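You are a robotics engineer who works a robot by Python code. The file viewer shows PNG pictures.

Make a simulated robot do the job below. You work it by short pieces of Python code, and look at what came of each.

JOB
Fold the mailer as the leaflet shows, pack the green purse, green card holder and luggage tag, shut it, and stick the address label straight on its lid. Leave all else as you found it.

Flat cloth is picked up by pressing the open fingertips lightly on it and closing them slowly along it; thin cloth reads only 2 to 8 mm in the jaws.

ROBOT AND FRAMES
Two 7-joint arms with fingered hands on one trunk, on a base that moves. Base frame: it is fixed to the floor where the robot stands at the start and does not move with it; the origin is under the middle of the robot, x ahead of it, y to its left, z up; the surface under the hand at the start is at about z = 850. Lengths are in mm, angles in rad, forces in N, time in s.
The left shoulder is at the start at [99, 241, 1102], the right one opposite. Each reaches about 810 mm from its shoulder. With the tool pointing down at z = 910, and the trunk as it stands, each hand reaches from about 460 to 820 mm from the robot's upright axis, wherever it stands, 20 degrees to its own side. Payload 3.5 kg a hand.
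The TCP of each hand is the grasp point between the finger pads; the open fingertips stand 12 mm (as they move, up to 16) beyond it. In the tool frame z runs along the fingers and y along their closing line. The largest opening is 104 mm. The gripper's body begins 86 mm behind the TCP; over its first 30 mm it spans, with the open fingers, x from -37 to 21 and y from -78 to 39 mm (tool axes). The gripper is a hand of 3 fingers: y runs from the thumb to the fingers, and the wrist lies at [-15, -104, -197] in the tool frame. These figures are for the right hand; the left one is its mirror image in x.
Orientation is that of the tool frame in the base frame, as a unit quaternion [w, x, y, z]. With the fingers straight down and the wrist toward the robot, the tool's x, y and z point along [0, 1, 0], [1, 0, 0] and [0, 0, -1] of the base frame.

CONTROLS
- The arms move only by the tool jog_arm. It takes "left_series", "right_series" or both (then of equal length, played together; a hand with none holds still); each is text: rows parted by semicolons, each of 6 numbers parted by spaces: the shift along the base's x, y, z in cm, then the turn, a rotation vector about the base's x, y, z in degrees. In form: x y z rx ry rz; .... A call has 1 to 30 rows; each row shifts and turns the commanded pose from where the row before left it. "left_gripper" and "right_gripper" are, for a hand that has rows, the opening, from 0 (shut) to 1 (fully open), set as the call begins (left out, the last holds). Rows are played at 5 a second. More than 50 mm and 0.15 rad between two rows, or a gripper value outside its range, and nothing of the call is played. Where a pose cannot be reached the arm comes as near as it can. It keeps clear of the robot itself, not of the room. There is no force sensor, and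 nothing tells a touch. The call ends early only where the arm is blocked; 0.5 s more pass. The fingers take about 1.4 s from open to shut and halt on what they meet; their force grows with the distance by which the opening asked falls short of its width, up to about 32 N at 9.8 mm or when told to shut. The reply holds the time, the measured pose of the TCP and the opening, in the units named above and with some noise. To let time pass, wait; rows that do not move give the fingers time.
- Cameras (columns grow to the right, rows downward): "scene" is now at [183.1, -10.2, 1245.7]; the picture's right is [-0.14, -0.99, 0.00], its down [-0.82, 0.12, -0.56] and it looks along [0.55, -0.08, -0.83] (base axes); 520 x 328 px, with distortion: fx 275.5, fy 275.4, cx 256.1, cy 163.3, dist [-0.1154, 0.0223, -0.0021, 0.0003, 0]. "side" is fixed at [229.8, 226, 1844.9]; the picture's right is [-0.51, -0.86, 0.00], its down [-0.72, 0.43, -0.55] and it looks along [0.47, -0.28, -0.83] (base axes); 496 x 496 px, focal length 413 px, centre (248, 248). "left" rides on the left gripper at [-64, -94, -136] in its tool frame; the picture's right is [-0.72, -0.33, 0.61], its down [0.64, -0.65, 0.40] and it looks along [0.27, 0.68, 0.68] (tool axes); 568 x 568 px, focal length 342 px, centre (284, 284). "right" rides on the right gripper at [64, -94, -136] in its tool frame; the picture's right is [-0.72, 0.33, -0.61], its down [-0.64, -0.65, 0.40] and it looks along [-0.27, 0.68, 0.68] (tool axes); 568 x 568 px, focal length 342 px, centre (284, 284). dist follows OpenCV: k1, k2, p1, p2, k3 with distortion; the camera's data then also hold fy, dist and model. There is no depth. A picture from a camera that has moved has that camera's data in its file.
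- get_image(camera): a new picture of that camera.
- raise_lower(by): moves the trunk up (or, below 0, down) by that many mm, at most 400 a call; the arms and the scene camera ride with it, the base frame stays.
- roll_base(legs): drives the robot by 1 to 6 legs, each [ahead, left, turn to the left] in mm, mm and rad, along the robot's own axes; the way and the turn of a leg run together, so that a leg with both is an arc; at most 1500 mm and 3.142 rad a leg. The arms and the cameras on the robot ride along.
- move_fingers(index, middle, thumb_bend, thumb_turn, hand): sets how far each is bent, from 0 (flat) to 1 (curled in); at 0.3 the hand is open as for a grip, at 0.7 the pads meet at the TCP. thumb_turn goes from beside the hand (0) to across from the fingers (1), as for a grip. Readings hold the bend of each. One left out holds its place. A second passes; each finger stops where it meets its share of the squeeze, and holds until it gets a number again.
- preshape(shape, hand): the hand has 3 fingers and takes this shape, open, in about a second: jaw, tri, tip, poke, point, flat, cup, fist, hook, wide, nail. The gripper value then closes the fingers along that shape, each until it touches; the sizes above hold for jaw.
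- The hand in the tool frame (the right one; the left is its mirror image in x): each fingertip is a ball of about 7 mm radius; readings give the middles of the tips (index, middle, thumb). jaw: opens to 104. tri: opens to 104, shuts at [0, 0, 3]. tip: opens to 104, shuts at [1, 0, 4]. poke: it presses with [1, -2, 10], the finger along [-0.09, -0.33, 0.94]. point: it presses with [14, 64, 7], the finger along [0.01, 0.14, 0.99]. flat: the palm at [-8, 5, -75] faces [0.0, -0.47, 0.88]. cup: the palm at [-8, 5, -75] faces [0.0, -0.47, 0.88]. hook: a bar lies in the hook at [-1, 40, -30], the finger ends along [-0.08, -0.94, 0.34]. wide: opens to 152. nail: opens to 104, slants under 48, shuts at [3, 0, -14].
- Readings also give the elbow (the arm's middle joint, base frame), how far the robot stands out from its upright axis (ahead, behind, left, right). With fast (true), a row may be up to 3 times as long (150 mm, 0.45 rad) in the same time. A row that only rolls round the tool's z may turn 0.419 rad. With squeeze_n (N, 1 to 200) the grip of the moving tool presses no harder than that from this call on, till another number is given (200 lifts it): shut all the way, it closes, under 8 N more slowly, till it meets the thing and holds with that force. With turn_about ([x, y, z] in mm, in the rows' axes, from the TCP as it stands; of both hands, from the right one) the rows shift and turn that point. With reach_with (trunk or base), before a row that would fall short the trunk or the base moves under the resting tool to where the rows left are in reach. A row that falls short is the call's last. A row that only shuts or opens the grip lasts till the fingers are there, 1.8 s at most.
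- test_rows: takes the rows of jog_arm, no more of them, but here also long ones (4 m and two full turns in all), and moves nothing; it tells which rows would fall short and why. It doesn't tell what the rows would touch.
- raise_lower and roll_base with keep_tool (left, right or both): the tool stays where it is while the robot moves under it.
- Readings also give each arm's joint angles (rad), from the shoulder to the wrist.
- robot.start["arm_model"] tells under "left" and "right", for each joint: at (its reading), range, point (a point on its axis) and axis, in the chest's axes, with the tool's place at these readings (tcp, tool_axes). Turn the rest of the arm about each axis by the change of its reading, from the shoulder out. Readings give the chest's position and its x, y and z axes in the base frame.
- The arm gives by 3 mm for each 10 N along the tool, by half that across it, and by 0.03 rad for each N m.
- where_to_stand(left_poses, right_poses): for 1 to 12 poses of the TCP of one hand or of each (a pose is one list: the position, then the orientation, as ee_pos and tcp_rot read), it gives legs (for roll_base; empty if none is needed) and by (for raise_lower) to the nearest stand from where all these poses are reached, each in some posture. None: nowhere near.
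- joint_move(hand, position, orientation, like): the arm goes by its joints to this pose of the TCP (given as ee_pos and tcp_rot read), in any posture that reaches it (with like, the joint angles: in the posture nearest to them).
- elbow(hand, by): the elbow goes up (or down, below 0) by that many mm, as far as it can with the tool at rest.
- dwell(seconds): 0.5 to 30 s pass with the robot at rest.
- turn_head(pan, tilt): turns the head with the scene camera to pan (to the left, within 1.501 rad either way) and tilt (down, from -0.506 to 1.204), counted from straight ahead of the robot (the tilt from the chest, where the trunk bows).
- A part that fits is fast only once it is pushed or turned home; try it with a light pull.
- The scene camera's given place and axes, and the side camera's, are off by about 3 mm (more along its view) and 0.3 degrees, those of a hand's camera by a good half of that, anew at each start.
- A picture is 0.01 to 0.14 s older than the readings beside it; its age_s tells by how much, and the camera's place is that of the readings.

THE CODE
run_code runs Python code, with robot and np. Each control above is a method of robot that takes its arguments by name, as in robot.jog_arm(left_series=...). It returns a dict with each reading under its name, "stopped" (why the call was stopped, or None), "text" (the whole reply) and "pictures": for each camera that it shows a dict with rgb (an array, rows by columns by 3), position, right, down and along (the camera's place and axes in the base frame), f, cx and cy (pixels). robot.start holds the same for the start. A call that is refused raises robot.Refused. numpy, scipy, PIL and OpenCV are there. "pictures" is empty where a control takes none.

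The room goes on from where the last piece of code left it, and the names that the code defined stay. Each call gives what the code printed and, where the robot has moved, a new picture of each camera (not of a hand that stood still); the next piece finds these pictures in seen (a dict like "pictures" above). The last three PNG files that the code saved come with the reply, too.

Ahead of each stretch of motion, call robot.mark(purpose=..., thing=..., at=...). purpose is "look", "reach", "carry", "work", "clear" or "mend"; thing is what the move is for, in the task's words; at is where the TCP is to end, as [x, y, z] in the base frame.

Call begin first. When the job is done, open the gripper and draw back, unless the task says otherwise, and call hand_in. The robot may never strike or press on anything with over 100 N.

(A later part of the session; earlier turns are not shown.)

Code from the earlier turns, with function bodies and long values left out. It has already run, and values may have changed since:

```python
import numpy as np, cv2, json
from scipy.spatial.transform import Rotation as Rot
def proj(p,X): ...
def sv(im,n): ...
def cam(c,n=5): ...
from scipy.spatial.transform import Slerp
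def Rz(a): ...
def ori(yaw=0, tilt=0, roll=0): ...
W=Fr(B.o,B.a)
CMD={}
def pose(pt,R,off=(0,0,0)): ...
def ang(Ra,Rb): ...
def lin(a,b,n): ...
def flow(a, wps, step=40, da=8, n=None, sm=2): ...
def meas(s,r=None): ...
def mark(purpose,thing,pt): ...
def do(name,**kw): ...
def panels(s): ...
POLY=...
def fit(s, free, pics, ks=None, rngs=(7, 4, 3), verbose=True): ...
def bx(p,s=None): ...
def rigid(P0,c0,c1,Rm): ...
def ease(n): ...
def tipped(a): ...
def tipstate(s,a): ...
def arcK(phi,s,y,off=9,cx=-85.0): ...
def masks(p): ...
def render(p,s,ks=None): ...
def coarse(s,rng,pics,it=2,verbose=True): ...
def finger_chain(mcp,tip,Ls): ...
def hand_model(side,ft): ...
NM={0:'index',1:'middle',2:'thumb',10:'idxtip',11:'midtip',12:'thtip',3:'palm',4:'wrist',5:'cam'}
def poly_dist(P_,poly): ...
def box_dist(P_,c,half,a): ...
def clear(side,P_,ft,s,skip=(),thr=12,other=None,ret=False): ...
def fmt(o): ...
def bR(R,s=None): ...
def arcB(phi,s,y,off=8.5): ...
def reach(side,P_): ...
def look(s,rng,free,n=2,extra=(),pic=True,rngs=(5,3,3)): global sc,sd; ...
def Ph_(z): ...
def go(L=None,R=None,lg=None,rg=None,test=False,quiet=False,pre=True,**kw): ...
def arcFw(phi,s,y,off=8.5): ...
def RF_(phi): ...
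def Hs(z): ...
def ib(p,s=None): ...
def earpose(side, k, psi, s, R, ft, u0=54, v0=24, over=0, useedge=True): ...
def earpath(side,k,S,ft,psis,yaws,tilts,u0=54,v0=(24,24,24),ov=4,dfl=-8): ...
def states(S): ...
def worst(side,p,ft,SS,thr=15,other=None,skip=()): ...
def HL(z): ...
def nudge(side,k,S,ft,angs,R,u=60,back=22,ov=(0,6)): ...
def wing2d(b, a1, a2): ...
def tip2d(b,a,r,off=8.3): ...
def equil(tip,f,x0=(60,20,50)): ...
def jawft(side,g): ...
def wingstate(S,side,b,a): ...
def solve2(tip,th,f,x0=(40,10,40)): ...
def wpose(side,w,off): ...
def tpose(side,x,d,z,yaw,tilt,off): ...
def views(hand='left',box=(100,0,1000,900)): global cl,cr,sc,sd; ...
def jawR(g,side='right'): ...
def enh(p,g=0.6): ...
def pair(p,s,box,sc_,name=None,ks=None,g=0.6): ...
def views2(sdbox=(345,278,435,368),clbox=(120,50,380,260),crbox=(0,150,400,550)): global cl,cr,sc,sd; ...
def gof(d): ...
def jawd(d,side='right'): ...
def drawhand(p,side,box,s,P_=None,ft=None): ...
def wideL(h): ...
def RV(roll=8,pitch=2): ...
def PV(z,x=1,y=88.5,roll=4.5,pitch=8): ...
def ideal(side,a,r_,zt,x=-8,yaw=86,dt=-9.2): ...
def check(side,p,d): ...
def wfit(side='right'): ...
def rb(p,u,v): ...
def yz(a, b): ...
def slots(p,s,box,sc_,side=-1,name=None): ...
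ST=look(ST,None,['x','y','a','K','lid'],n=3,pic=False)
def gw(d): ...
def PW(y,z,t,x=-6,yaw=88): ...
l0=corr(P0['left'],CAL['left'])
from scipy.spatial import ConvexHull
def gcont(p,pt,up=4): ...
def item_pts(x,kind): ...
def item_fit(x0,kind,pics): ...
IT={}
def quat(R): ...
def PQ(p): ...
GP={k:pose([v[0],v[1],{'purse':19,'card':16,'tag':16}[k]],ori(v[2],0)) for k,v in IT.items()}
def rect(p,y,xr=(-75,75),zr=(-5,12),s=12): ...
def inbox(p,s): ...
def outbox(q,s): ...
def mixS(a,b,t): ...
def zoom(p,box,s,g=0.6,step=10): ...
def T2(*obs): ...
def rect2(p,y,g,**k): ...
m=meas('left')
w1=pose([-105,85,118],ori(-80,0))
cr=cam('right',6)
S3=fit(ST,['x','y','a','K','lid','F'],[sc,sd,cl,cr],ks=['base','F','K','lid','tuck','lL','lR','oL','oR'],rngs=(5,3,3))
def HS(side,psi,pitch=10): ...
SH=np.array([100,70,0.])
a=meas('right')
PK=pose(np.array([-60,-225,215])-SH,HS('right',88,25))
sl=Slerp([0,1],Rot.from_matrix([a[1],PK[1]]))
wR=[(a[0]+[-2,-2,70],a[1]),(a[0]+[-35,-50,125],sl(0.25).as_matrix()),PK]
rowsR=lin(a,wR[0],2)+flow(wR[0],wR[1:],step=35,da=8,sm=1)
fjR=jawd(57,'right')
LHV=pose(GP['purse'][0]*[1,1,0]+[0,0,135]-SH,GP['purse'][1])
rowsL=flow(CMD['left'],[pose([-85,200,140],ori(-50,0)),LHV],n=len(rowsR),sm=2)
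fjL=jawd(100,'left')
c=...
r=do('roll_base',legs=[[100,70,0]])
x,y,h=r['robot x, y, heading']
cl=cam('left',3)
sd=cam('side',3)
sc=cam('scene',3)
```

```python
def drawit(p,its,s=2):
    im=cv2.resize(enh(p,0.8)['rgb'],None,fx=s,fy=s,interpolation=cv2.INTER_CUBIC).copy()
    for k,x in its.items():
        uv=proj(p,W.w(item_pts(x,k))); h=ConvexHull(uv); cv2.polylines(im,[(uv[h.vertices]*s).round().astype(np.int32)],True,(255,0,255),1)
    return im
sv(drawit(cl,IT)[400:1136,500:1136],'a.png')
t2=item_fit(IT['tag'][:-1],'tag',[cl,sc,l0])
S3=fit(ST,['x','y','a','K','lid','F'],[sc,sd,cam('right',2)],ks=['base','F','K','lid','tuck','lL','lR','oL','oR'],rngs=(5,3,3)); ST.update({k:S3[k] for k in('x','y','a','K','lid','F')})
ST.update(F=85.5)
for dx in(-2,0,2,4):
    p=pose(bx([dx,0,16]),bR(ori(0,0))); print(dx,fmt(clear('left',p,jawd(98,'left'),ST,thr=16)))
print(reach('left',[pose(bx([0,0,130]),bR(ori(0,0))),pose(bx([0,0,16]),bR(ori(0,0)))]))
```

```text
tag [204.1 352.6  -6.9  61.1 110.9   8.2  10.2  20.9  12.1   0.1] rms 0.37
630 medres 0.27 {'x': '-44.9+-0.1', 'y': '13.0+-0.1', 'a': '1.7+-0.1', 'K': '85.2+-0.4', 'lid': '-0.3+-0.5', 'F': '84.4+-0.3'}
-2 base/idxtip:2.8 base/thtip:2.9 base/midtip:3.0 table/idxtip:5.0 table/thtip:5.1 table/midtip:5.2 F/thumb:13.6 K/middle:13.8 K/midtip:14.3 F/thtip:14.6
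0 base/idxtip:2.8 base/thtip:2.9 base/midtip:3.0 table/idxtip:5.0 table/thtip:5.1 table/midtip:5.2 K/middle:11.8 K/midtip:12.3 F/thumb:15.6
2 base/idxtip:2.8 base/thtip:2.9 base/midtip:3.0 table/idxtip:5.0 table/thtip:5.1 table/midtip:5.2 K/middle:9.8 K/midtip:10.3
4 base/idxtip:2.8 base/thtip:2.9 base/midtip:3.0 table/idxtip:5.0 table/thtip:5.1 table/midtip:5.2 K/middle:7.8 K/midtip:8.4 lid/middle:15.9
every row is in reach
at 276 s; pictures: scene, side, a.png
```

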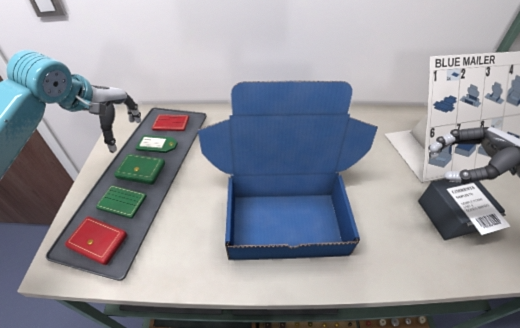

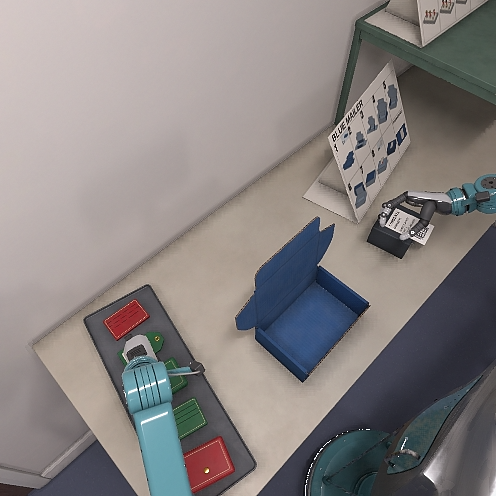

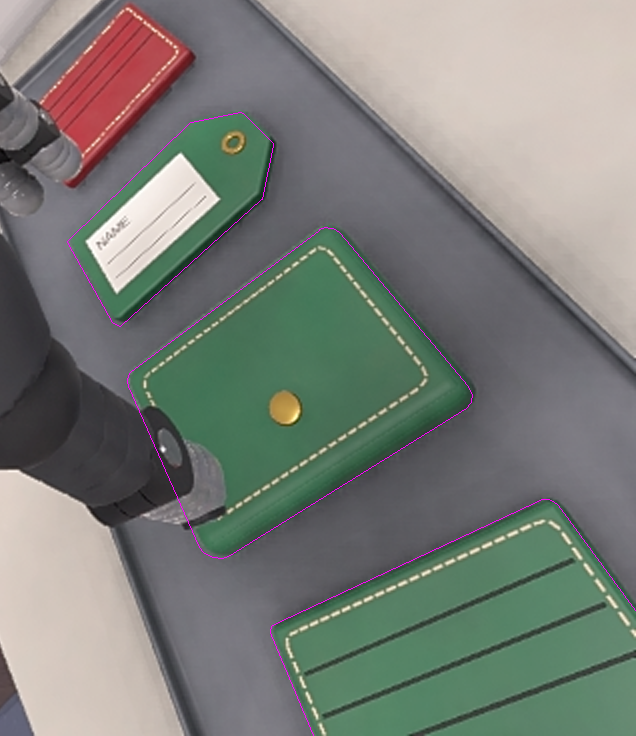

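```python
g=pose([106.2,372.5,18.5],ori(-10.8,0))
mark('reach','green purse',g[0])
r=go(L=[(g[0]+[0,0,z],g[1]) for z in(85,50,24,8,0)])
clA=cam('left',1)
r=go(L=[g],lg=0,squeeze_n=14)
print(r['left_fingertips'])
```

```text
left T [106.3 370.1  18.7] ypr [-10.9   0.1  -0.1] err [ 0.1 -2.4  0.2] aerr [-0.1 -0.1 -0.1] gap 86.0 bend [0.37, 0.38, 0.36, 0.98]
   tips [[155.2, 354.9, 15.2], [156.7, 371.5, 15.1], [55.7, 379.3, 15.5]] q [0.827, 0.689, -0.656, 1.449, 0.763, -1.087, 0.241]
left T [106.2 370.   18.5] ypr [-10.9   0.1  -0.1] err [ 0.  -2.5  0. ] aerr [-0.1 -0.1 -0.1] gap 74.5 bend [0.43, 0.43, 0.41, 0.99]
   tips [[146.0, 356.2, 15.0], [150.4, 372.3, 14.5], [61.7, 378.5, 15.0]] q [0.827, 0.689, -0.656, 1.449, 0.764, -1.087, 0.241]
[[-6.1, 41.7, 3.6], [10.5, 43.0, 4.0], [-0.1, -45.3, 3.4]]
at 279 s; pictures: scene, left, side
```

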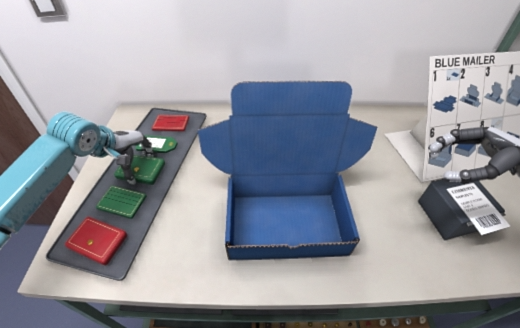

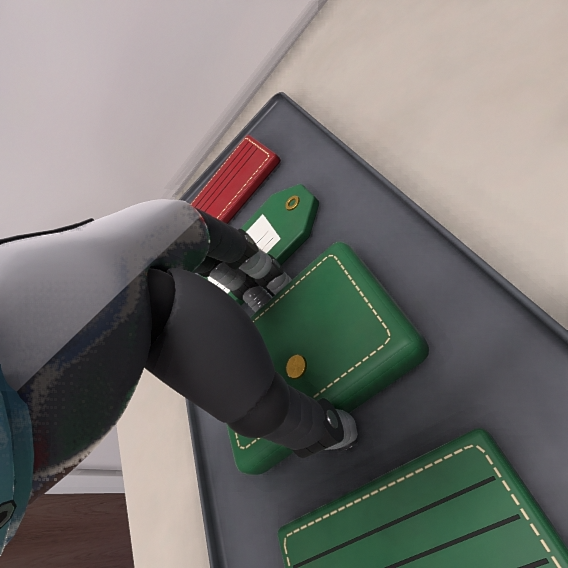

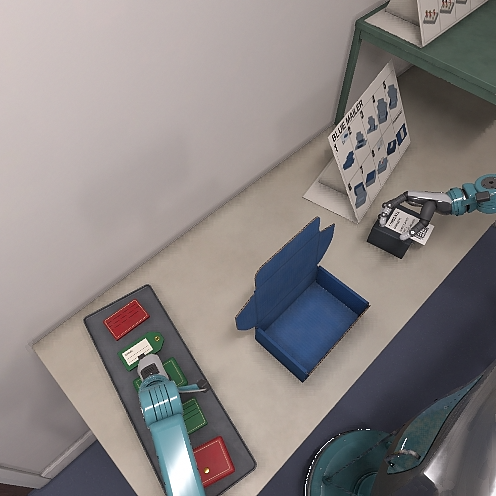

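```python
CMD['left']=meas('left')
def itclear(k,p,g,S):
    x=IT[k][:-1].copy(); X=item_pts(x,k)[::7]; X=(X-g[0])@g[1]@p[1].T+p[0]; M=panels(S)
    return {q:round(float(d),1) for q in POLY if q!='base' and (d:=poly_dist((X-M[q][:3,3])@M[q][:3,:3],POLY[q]).min()-1)<20}
g0=meas('left')
PL=pose(bx([0,-2.5,16]),bR(ori(0,0)))
wps=[(g0[0]+[0,0,45],g0[1]),pose([30,335,112],ori(-8,0)),pose([-50,250,130],ori(-4,0)),pose([-52,70,128],PL[1]),(PL[0]+[0,0,85],PL[1]),(PL[0]+[0,0,35],PL[1])]
rows=[(g0[0]+[0,0,14],g0[1])]; rows+=flow(rows[0],wps,step=40,sm=1)+[(PL[0]+[0,0,12],PL[1]),(PL[0]+[0,0,3],PL[1]),PL]
for p in rows: print(p[0].round(),itclear('purse',p,g0,ST),fmt(clear('left',p,jawd(88,'left'),ST,thr=14,skip=[(a,b) for a in('goods','tray','base','table') for b in NM.values()] if isinstance(NM,dict) else ())))
mark('carry','green purse',PL[0])
r=go(L=rows)
```

```text
[106. 370.  32.] {} 
[ 94. 364.  63.] {} 
[ 70. 353.  87.] {} 
[ 40. 337. 104.] {} 
[ 12. 315. 115.] {} 
[-14. 288. 122.] {} 
[-36. 258. 127.] {} 
[-48. 224. 129.] {} 
[-51. 186. 129.] {} 
[-51. 148. 129.] {} 
[-52. 109. 128.] {} 
[-51.  71. 124.] {} 
[-48.  38. 111.] {} 
[-46.  17.  86.] {} 
[-45.  10.  51.] {} 
[-45.  10.  28.] {} 
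[-45.  10.  19.] {} K/middle:13.5
[-45.  10.  16.] {} K/middle:13.3
left T [-44.   11.4  18.4] ypr [ 1.6 -0.1 -0.1] err [0.8 0.9 2.4] aerr [-0.1  0.1 -0.1] gap 74.0 bend [0.43, 0.43, 0.41, 0.99]
   tips [[-2.2, 6.5, 14.7], [-3.0, 23.1, 14.5], [-89.4, 10.5, 15.3]] q [1.037, 0.038, -1.386, 1.66, 0.274, -1.684, 1.429]
at 283 s; pictures: scene, left, side
```

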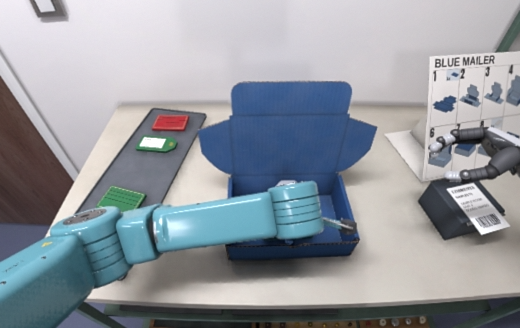

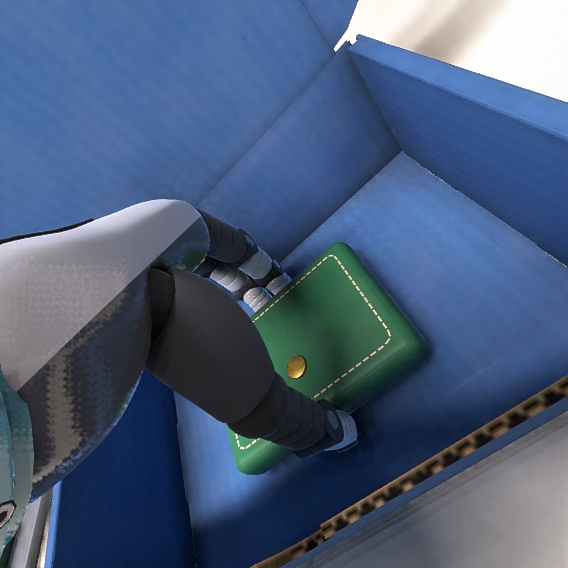

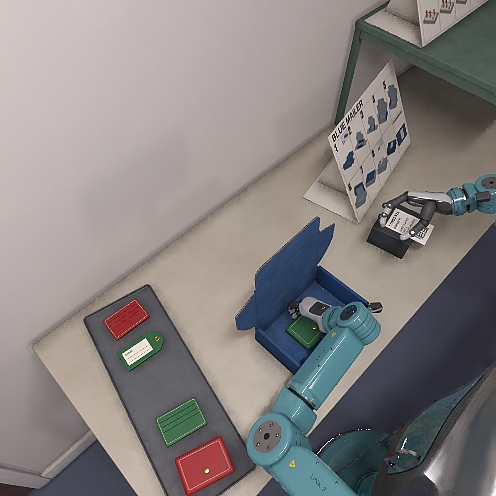

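```python
mark('clear','green purse',PL[0]+[0,0,90])
a=CMD['left']
r=go(L=[a],lg=82/152,quiet=True); CMD['left']=meas('left'); a=CMD['left']; print(a[0].round(1),r['left_finger_gap'])
e=Rz(-14.8)@[1,0,0]
g=pose(np.array([8.4,391.5,16])+1.5*e,ori(-14.8,0))
wps=[(a[0]+[-2,0,85],a[1]),pose([-52,90,122],ori(0,0)),pose([-50,250,118],ori(-7,0)),(g[0]+[-8,-25,85],g[1]),(g[0]+[0,0,50],g[1])]
rows=[(a[0]+[0,0,25],a[1])]; rows+=flow(rows[0],wps,step=44,sm=1)
for p in rows: 
    c=fmt(clear('left',p,jawd(96,'left'),ST,thr=12))
    if c: print(p[0].round(),c)
mark('reach','green card holder',g[0])
r=go(L=rows)
cl=cam('left',2); sc=cam('scene',2); sd=cam('side',2)
sv(drawit(cl,{'card':IT['card']})[400:1136,300:1136],'a.png')
```

```text
[-43.7  13.1  17.3] 81.1
left T [ 10.4 390.9  66.5] ypr [-14.7   0.1  -0.1] err [ 0.6 -0.3  0.5] aerr [-0.1 -0.1  0.1] gap 81.7 bend [0.39, 0.39, 0.39, 0.99]
   tips [[54.1, 372.7, 62.5], [59.9, 389.3, 62.8], [-37.5, 403.0, 63.5]] q [1.026, 1.194, -1.108, 1.929, 0.972, -0.923, 0.557]
at 287 s; pictures: scene, left, side, a.png
```

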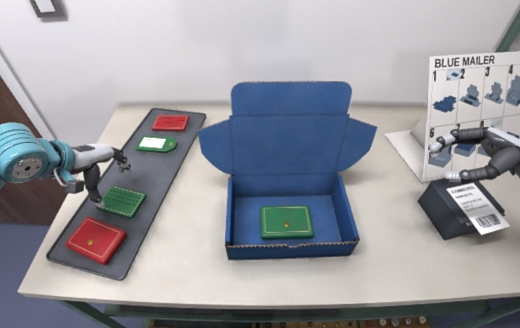

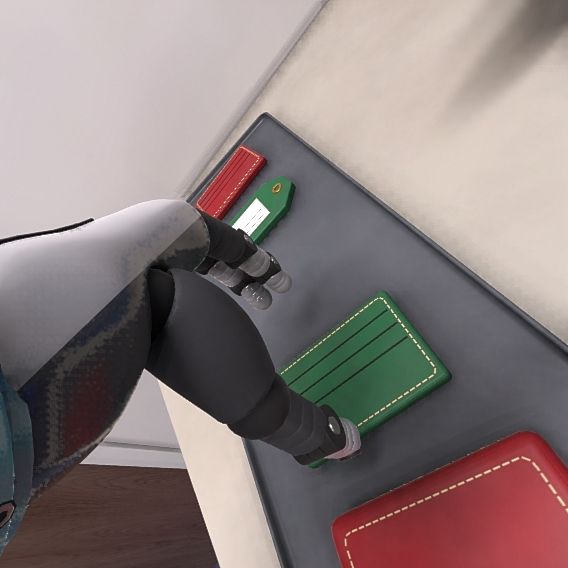

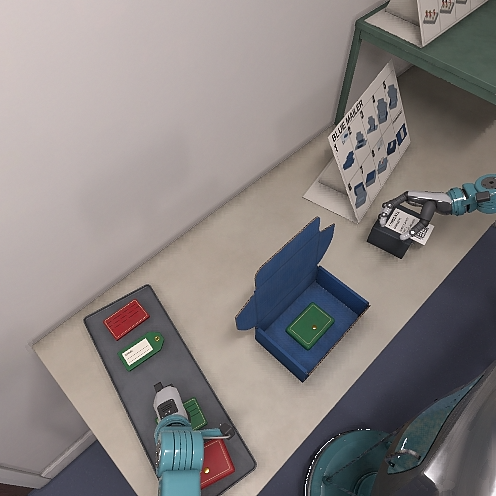

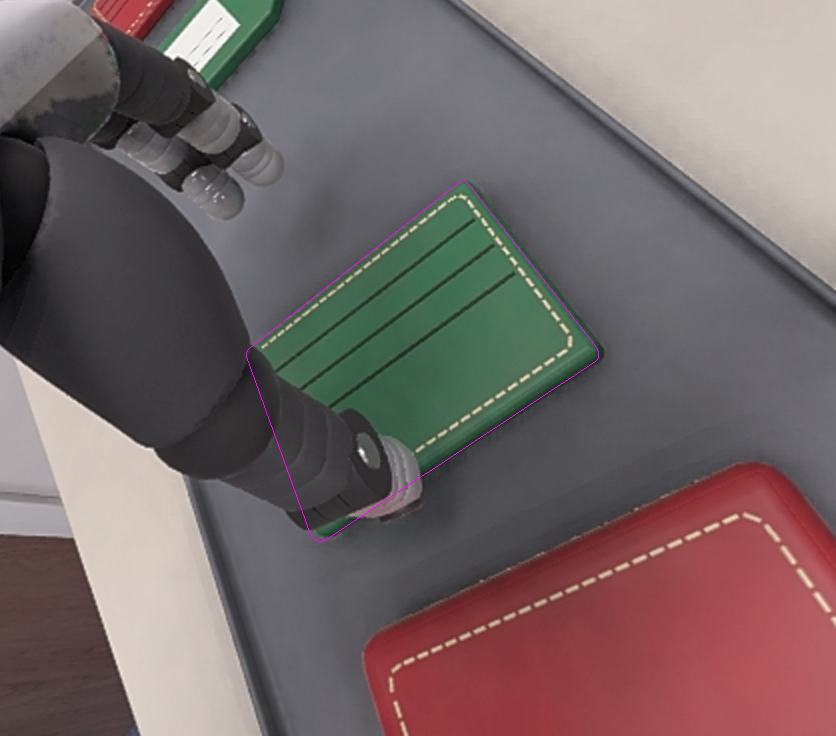

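```python
CMD['left']=meas('left')
g=pose([8.6,391.3,13.5],ori(-14.8,0))
r=go(L=[(g[0]+[0,0,z],g[1]) for z in(24,9,3,0)])
print(r['left_fingertips'])
cl=cam('left',2); sv(zoom(cl,(200,220,480,500),4),'a.png')
```

```text
left T [  8.5 389.9  16.7] ypr [-14.6   0.7   0.1] err [-0.1 -1.4  3.2] aerr [-0.1 -0.7  0.2] gap 81.2 bend [0.39, 0.4, 0.39, 0.99]
   tips [[52.2, 371.8, 13.2], [57.2, 388.7, 13.7], [-39.7, 403.5, 13.2]] q [0.925, 1.15, -1.138, 1.859, 0.855, -0.808, 0.592]
[[-6.5, 46.8, 4.1], [11.1, 47.3, 3.6], [1.0, -50.2, 2.9]]
at 288 s; pictures: scene, left, side, a.png
```

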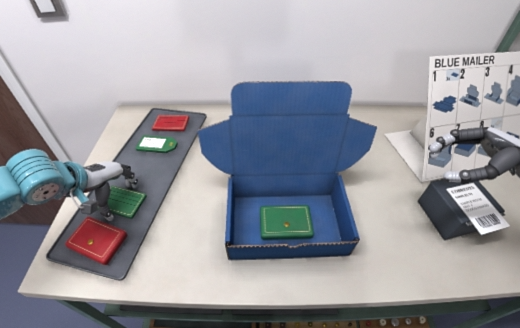

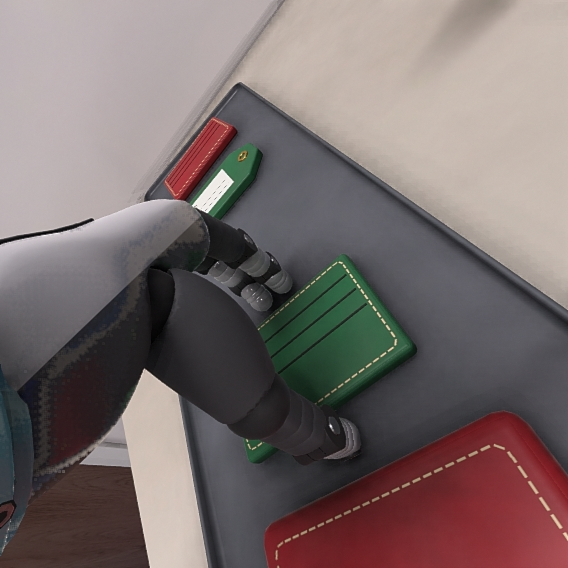

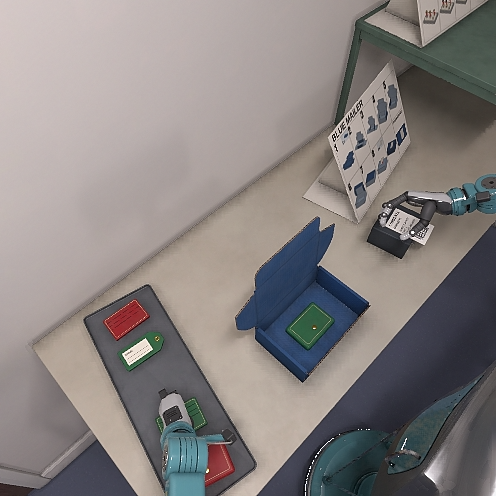

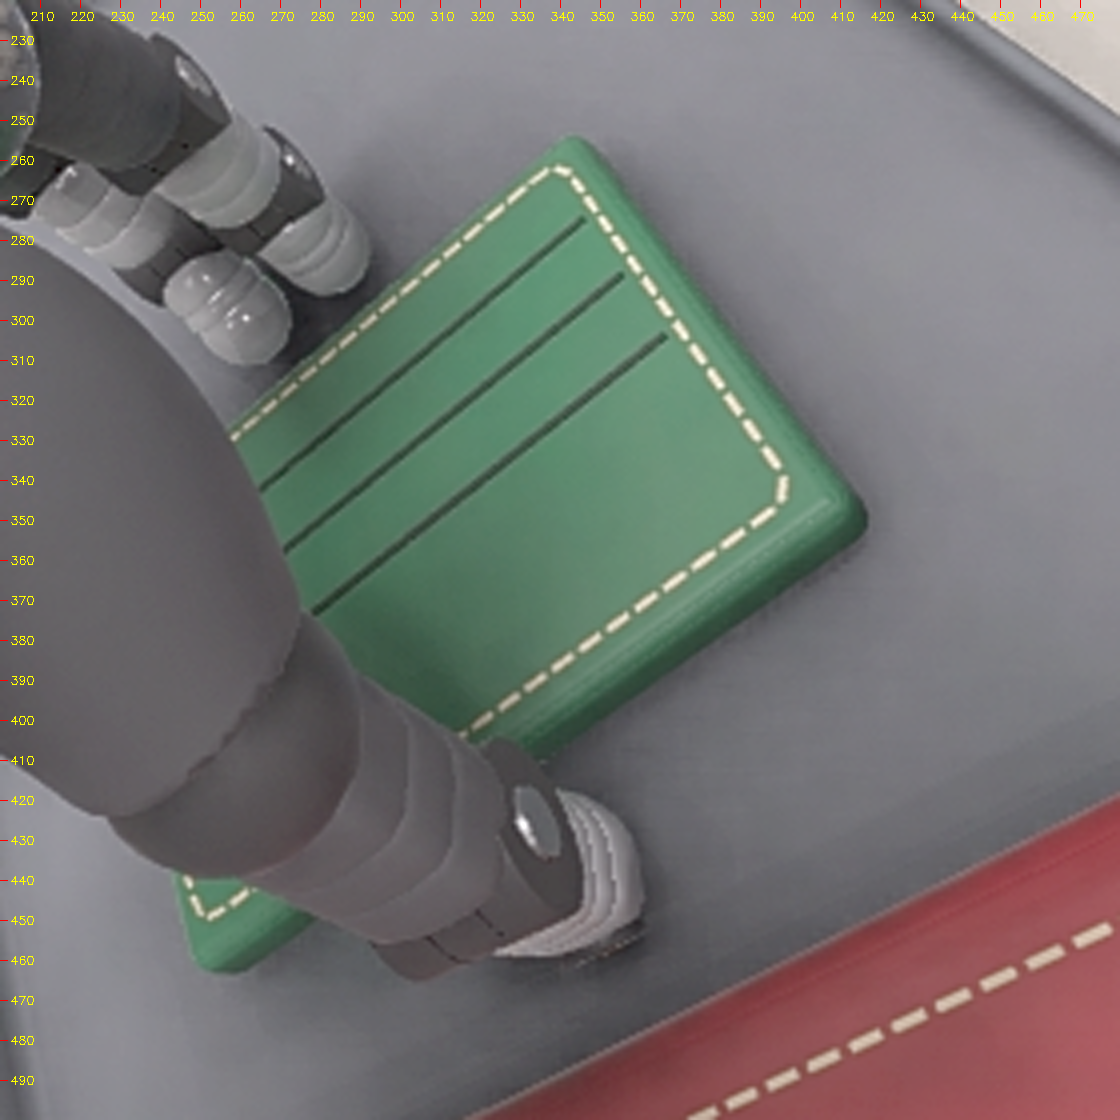

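```python
r=go(L=[(g[0]+[0,0,1.6],g[1])],lg=0,squeeze_n=10); print(r['left_fingertips'])
g0=meas('left'); clA=cam('left',1)
mark('carry','green card holder',bx([0,0,36]))
r=go(L=[(g[0]+[0,0,z],g[1]) for z in(9,20,36)])
cl=cam('left',1); sv(np.hstack([zoom(clA,(200,220,480,500),3),zoom(cl,(200,220,480,500),3)]),'a.png')
```

```text
left T [  7.4 390.5  16.5] ypr [-14.6   0.6   0.1] err [-1.2 -0.8  1.4] aerr [-0.1 -0.6  0.2] gap 66.1 bend [0.45, 0.45, 0.45, 0.99]
   tips [[43.2, 374.7, 12.8], [49.0, 390.8, 14.6], [-32.4, 400.9, 13.4]] q [0.927, 1.152, -1.138, 1.859, 0.864, -0.813, 0.586]
[[-6.3, 38.6, 4.1], [10.8, 40.2, 2.3], [0.1, -41.1, 2.7]]
left T [  6.7 390.7  47.2] ypr [-14.4   0.2   0. ] err [-1.9 -0.6 -2.3] aerr [-0.  -0.2  0.4] gap 61.9 bend [0.47, 0.46, 0.47, 0.99]
   tips [[40.9, 375.9, 43.2], [47.0, 392.4, 44.3], [-31.8, 401.1, 44.4]] q [0.976, 1.183, -1.107, 1.915, 0.929, -0.887, 0.569]
at 290 s; pictures: scene, left, side, a.png
```

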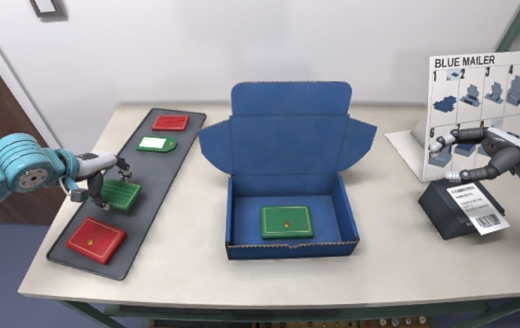

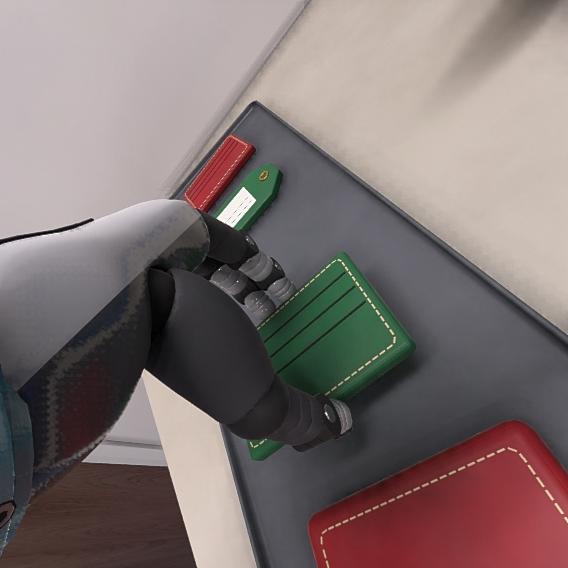

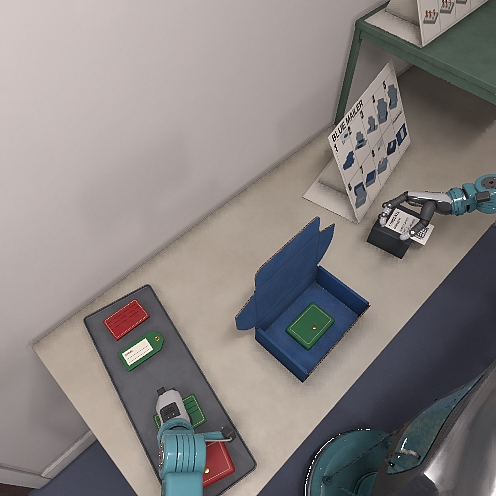

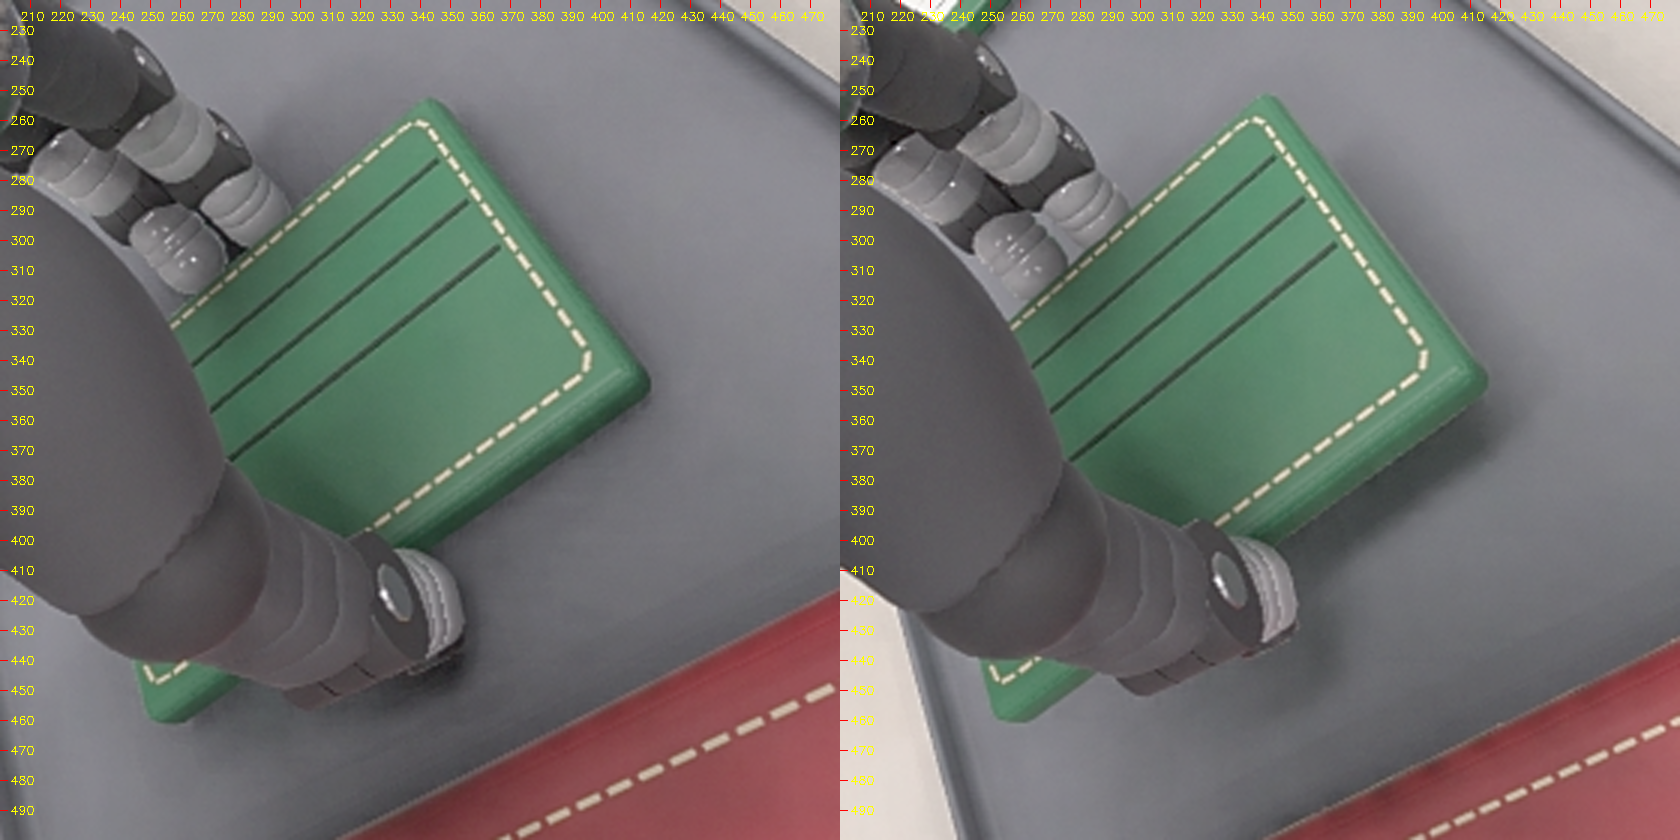

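```python
x0=IT['purse'][:-1].copy(); x0[:3]=[-45,14,1.7]; x0[5:7]=[3,22]
PB=item_fit(x0,'purse',[sc,sd]); print(ib([PB[0],PB[1],0]).round(1))
CMD['left']=meas('left'); a=CMD['left']
PL=pose([PB[0]+1,PB[1]-1,35],ori(1.7,0))
wps=[pose([-25,350,100],ori(-11,0)),pose([-52,250,125],ori(-5,0)),pose([-52,70,122],PL[1]),(PL[0]+[0,0,62],PL[1]),(PL[0]+[0,0,25],PL[1])]
rows=flow(a,wps,step=38,sm=1)+[(PL[0]+[0,0,8],PL[1]),(PL[0]+[0,0,2],PL[1]),PL]
for p in rows:
    c=itclear('card',p,g0,ST)
    if c: print(p[0].round(),c)
mark('carry','green card holder',PL[0])
r=go(L=rows)
```

```text
purse [-45.1  14.5   1.4  73.  105.1   8.5  22.1   0.8] rms 0.2
[-0.2  1.6  0. ]
left T [-45.2  13.9  36.8] ypr [ 1.4 -0.   0. ] err [-1.1  0.3  1.8] aerr [ 0.   0.  -0.3] gap 61.5 bend [0.46, 0.46, 0.47, 0.99]
   tips [[-6.4, 8.1, 32.6], [-6.9, 26.4, 33.8], [-85.1, 13.3, 34.1]] q [1.23, 0.059, -1.536, 1.7, 0.466, -1.665, 1.59]
at 294 s; pictures: scene, left, side
```

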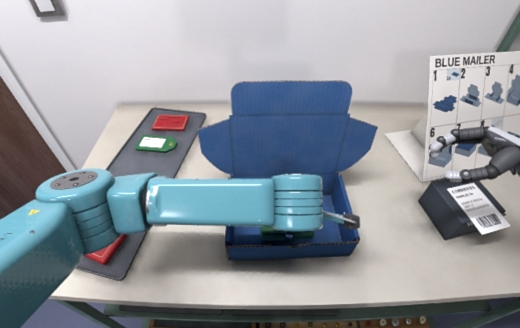

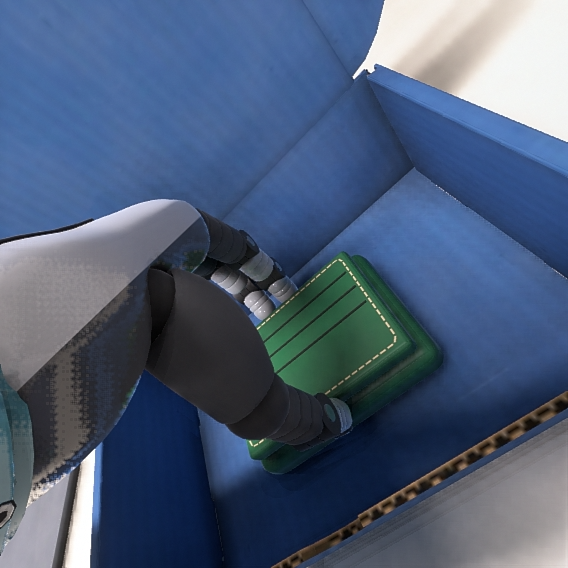

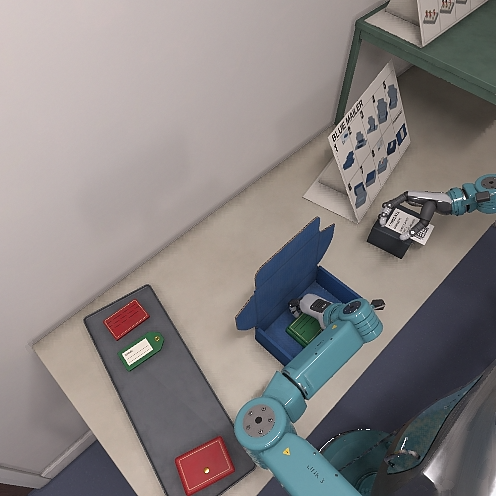

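```python
mark('clear','green card holder',PL[0]+[0,0,70])
a=CMD['left']
r=go(L=[(a[0]-[0,0,0.8],a[1])],lg=73/152,quiet=True); CMD['left']=meas('left'); a=CMD['left']; print(a[0].round(1),r['left_finger_gap'])
g=pose([203.0,355,14.5],ori(-6.7,0))
wps=[(a[0]+[-2,0,70],a[1]),pose([-52,90,120],ori(0,0)),pose([-45,250,120],ori(-3,0)),pose([60,325,100],g[1]),(g[0]+[-25,-3,65],g[1]),(g[0]+[0,0,40],g[1])]
rows=[(a[0]+[0,0,22],a[1])]; rows+=flow(rows[0],wps,step=44,sm=1)
for p in rows: 
    c=fmt(clear('left',p,jawd(87,'left'),ST,thr=14))
    if c: print(p[0].round(),c)
mark('reach','luggage tag',g[0])
r=go(L=rows)
cl=cam('left',2); sc=cam('scene',2); sd=cam('side',2)
sv(drawit(cl,{'tag':IT['tag']})[300:1036,300:1136],'a.png')
```

```text
[-44.5  13.7  35. ] 71.9
[203. 355.  54.] goods/idxtip:13.5 goods/thtip:13.6 goods/midtip:13.7
left T [201.9 356.6  56.7] ypr [-6.6 -0.2  0. ] err [-1.1  1.6  2.2] aerr [0.  0.2 0.1] gap 72.0 bend [0.42, 0.42, 0.42, 0.99]
   tips [[245.1, 346.1, 52.7], [246.3, 362.5, 53.4], [157.4, 362.8, 53.5]] q [1.353, 0.527, -1.236, 0.883, 1.089, -0.878, 0.262]
at 298 s; pictures: scene, left, side, a.png
```

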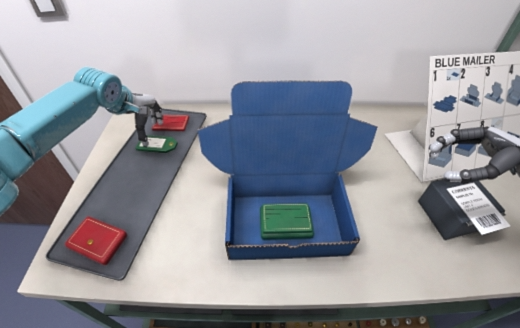

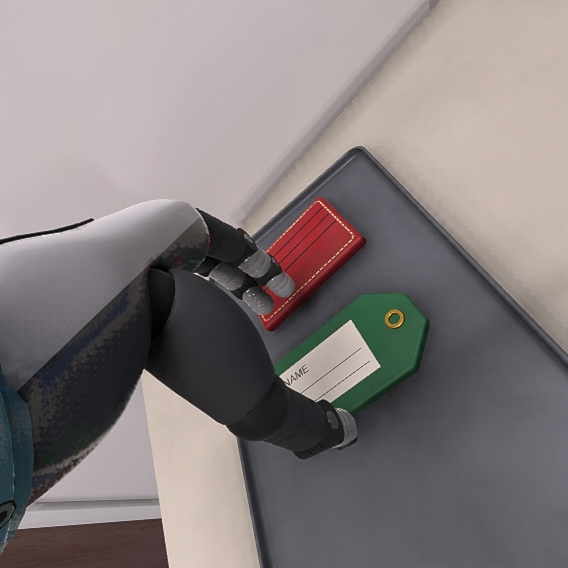

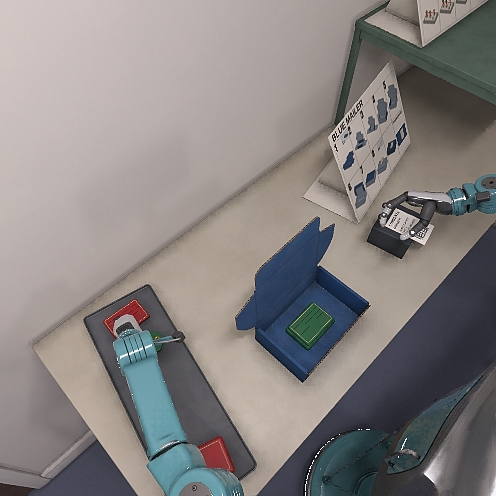

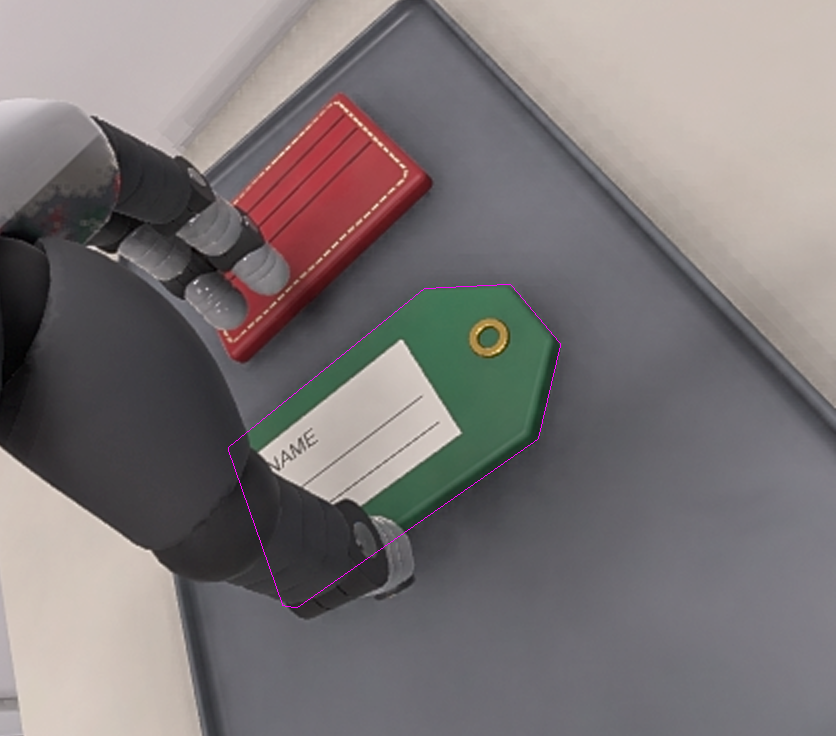

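```python
CMD['left']=meas('left')
g=pose([204.0,355.5,14.2],ori(-6.6,0))
r=go(L=[(g[0]+[0,0,z],g[1]) for z in(20,8,2.5,0)])
ez=meas('left')[0][2]-g[0][2]
if 0.8<ez<5.5:
    r=go(L=[(g[0]+[0,0,max(0,ez-1.6)],g[1])],lg=0,squeeze_n=10); print(r['left_fingertips'])
    g0=meas('left'); clA=cam('left',1)
    mark('carry','luggage tag',bx([0,0,43]))
    r=go(L=[(g[0]+[0,0,z],g[1]) for z in(9,20,36)])
    cl=cam('left',1); sv(np.hstack([zoom(clA,(200,220,480,500),3),zoom(cl,(200,220,480,500),3)]),'a.png')
```

```text
left T [205.6 353.4  15.5] ypr [-6.6  0.2 -0. ] err [ 1.6 -2.1  1.3] aerr [-0.  -0.2  0. ] gap 71.5 bend [0.42, 0.43, 0.42, 0.99]
   tips [[248.9, 343.0, 11.7], [248.8, 359.8, 12.9], [161.1, 359.5, 12.1]] q [1.299, 0.45, -1.223, 0.737, 1.094, -0.782, 0.188]
left T [205.3 354.1  16.8] ypr [-6.8  0.3  0.1] err [ 1.3 -1.4  2.6] aerr [ 0.1 -0.3 -0.2] gap 55.7 bend [0.49, 0.49, 0.48, 1.0]
   tips [[238.4, 344.4, 11.8], [240.6, 361.1, 13.3], [168.9, 358.6, 13.3]] q [1.299, 0.45, -1.222, 0.733, 1.096, -0.778, 0.185]
[[-5.7, 34.0, 5.2], [11.1, 34.2, 3.7], [0.1, -36.7, 3.3]]
left T [206.3 354.7  48.3] ypr [-6.6 -0.2  0.2] err [ 2.3 -0.8 -1.9] aerr [ 0.2  0.1 -0. ] gap 52.4 bend [0.5, 0.5, 0.49, 1.0]
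   tips [[238.1, 344.6, 43.9], [241.5, 361.8, 44.5], [171.4, 359.3, 46.2]] q [1.361, 0.497, -1.272, 0.824, 1.119, -0.843, 0.244]
at 302 s; pictures: scene, left, side, a.png
```

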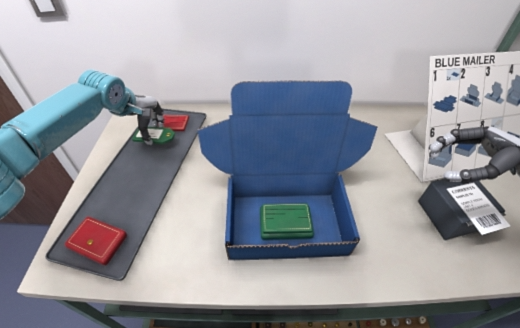

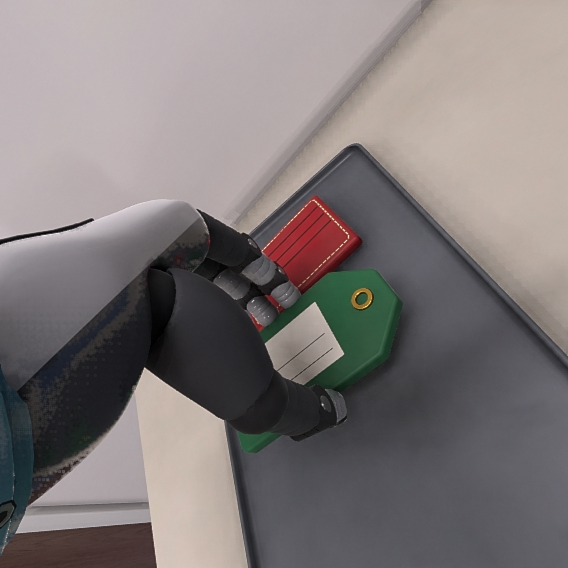

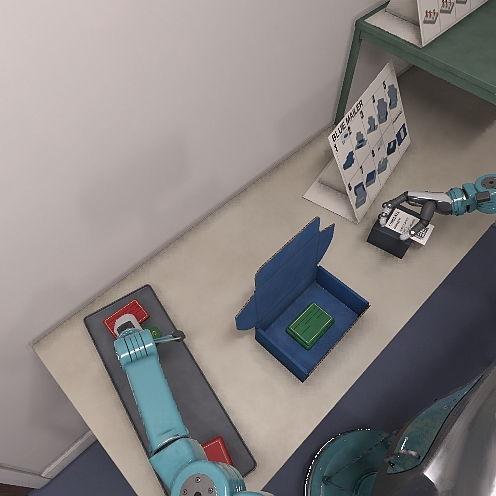

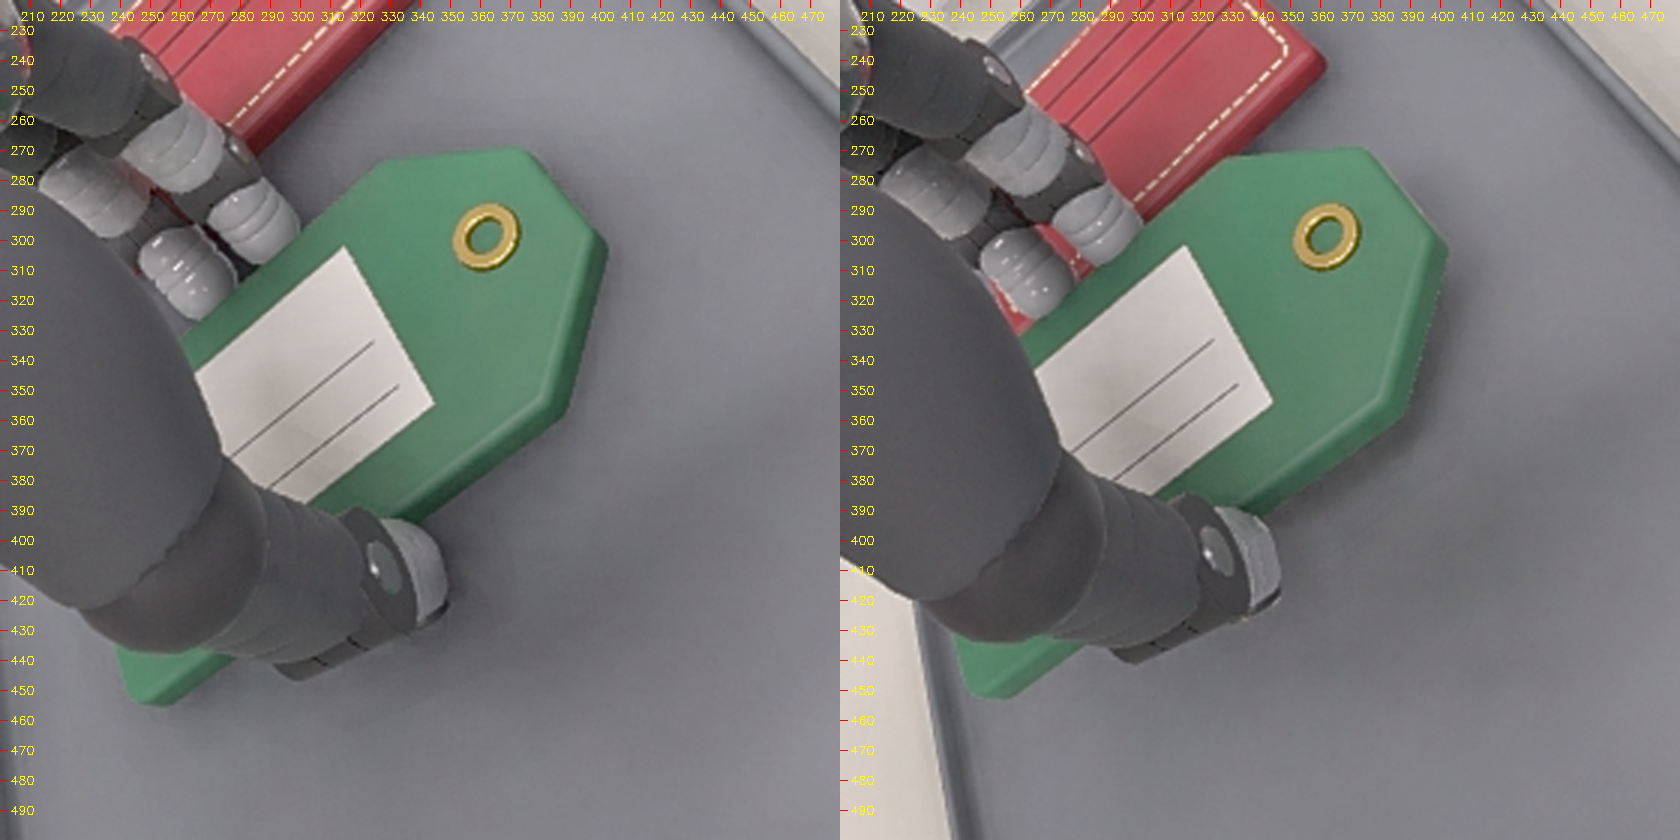

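```python
CMD['left']=meas('left'); a=CMD['left']
PL=pose([-43.5,14.5,42],ori(1.7,0))
wps=[pose([130,345,85],ori(-6,0)),pose([20,315,112],ori(-4,0)),pose([-52,240,124],ori(-2,0)),pose([-52,70,122],PL[1]),(PL[0]+[0,0,58],PL[1]),(PL[0]+[0,0,24],PL[1])]
rows=flow(a,wps,step=40,sm=1)+[(PL[0]+[0,0,8],PL[1]),(PL[0]+[0,0,2],PL[1]),PL]
for p in rows:
    c=itclear('tag',p,g0,ST); c2=fmt(clear('left',p,jawd(70,'left'),ST,thr=18))
    if c or c2: print(p[0].round(),c,c2)
mark('carry','luggage tag',PL[0])
r=go(L=rows)
```

```text
[-44.  14.  44.] {} lid/middle:17.8
[-44.  14.  42.] {} lid/middle:17.6 K/middle:17.8
left T [-43.8  12.7  45.2] ypr [1.5 0.3 0. ] err [-0.3 -1.8  3.2] aerr [ 0.1 -0.3 -0.2] gap 51.9 bend [0.5, 0.5, 0.5, 1.0]
   tips [[-10.9, 7.2, 41.0], [-10.8, 24.9, 40.7], [-78.6, 12.7, 42.1]] q [1.288, 0.058, -1.574, 1.705, 0.522, -1.653, 1.634]
at 306 s; pictures: scene, left, side
```

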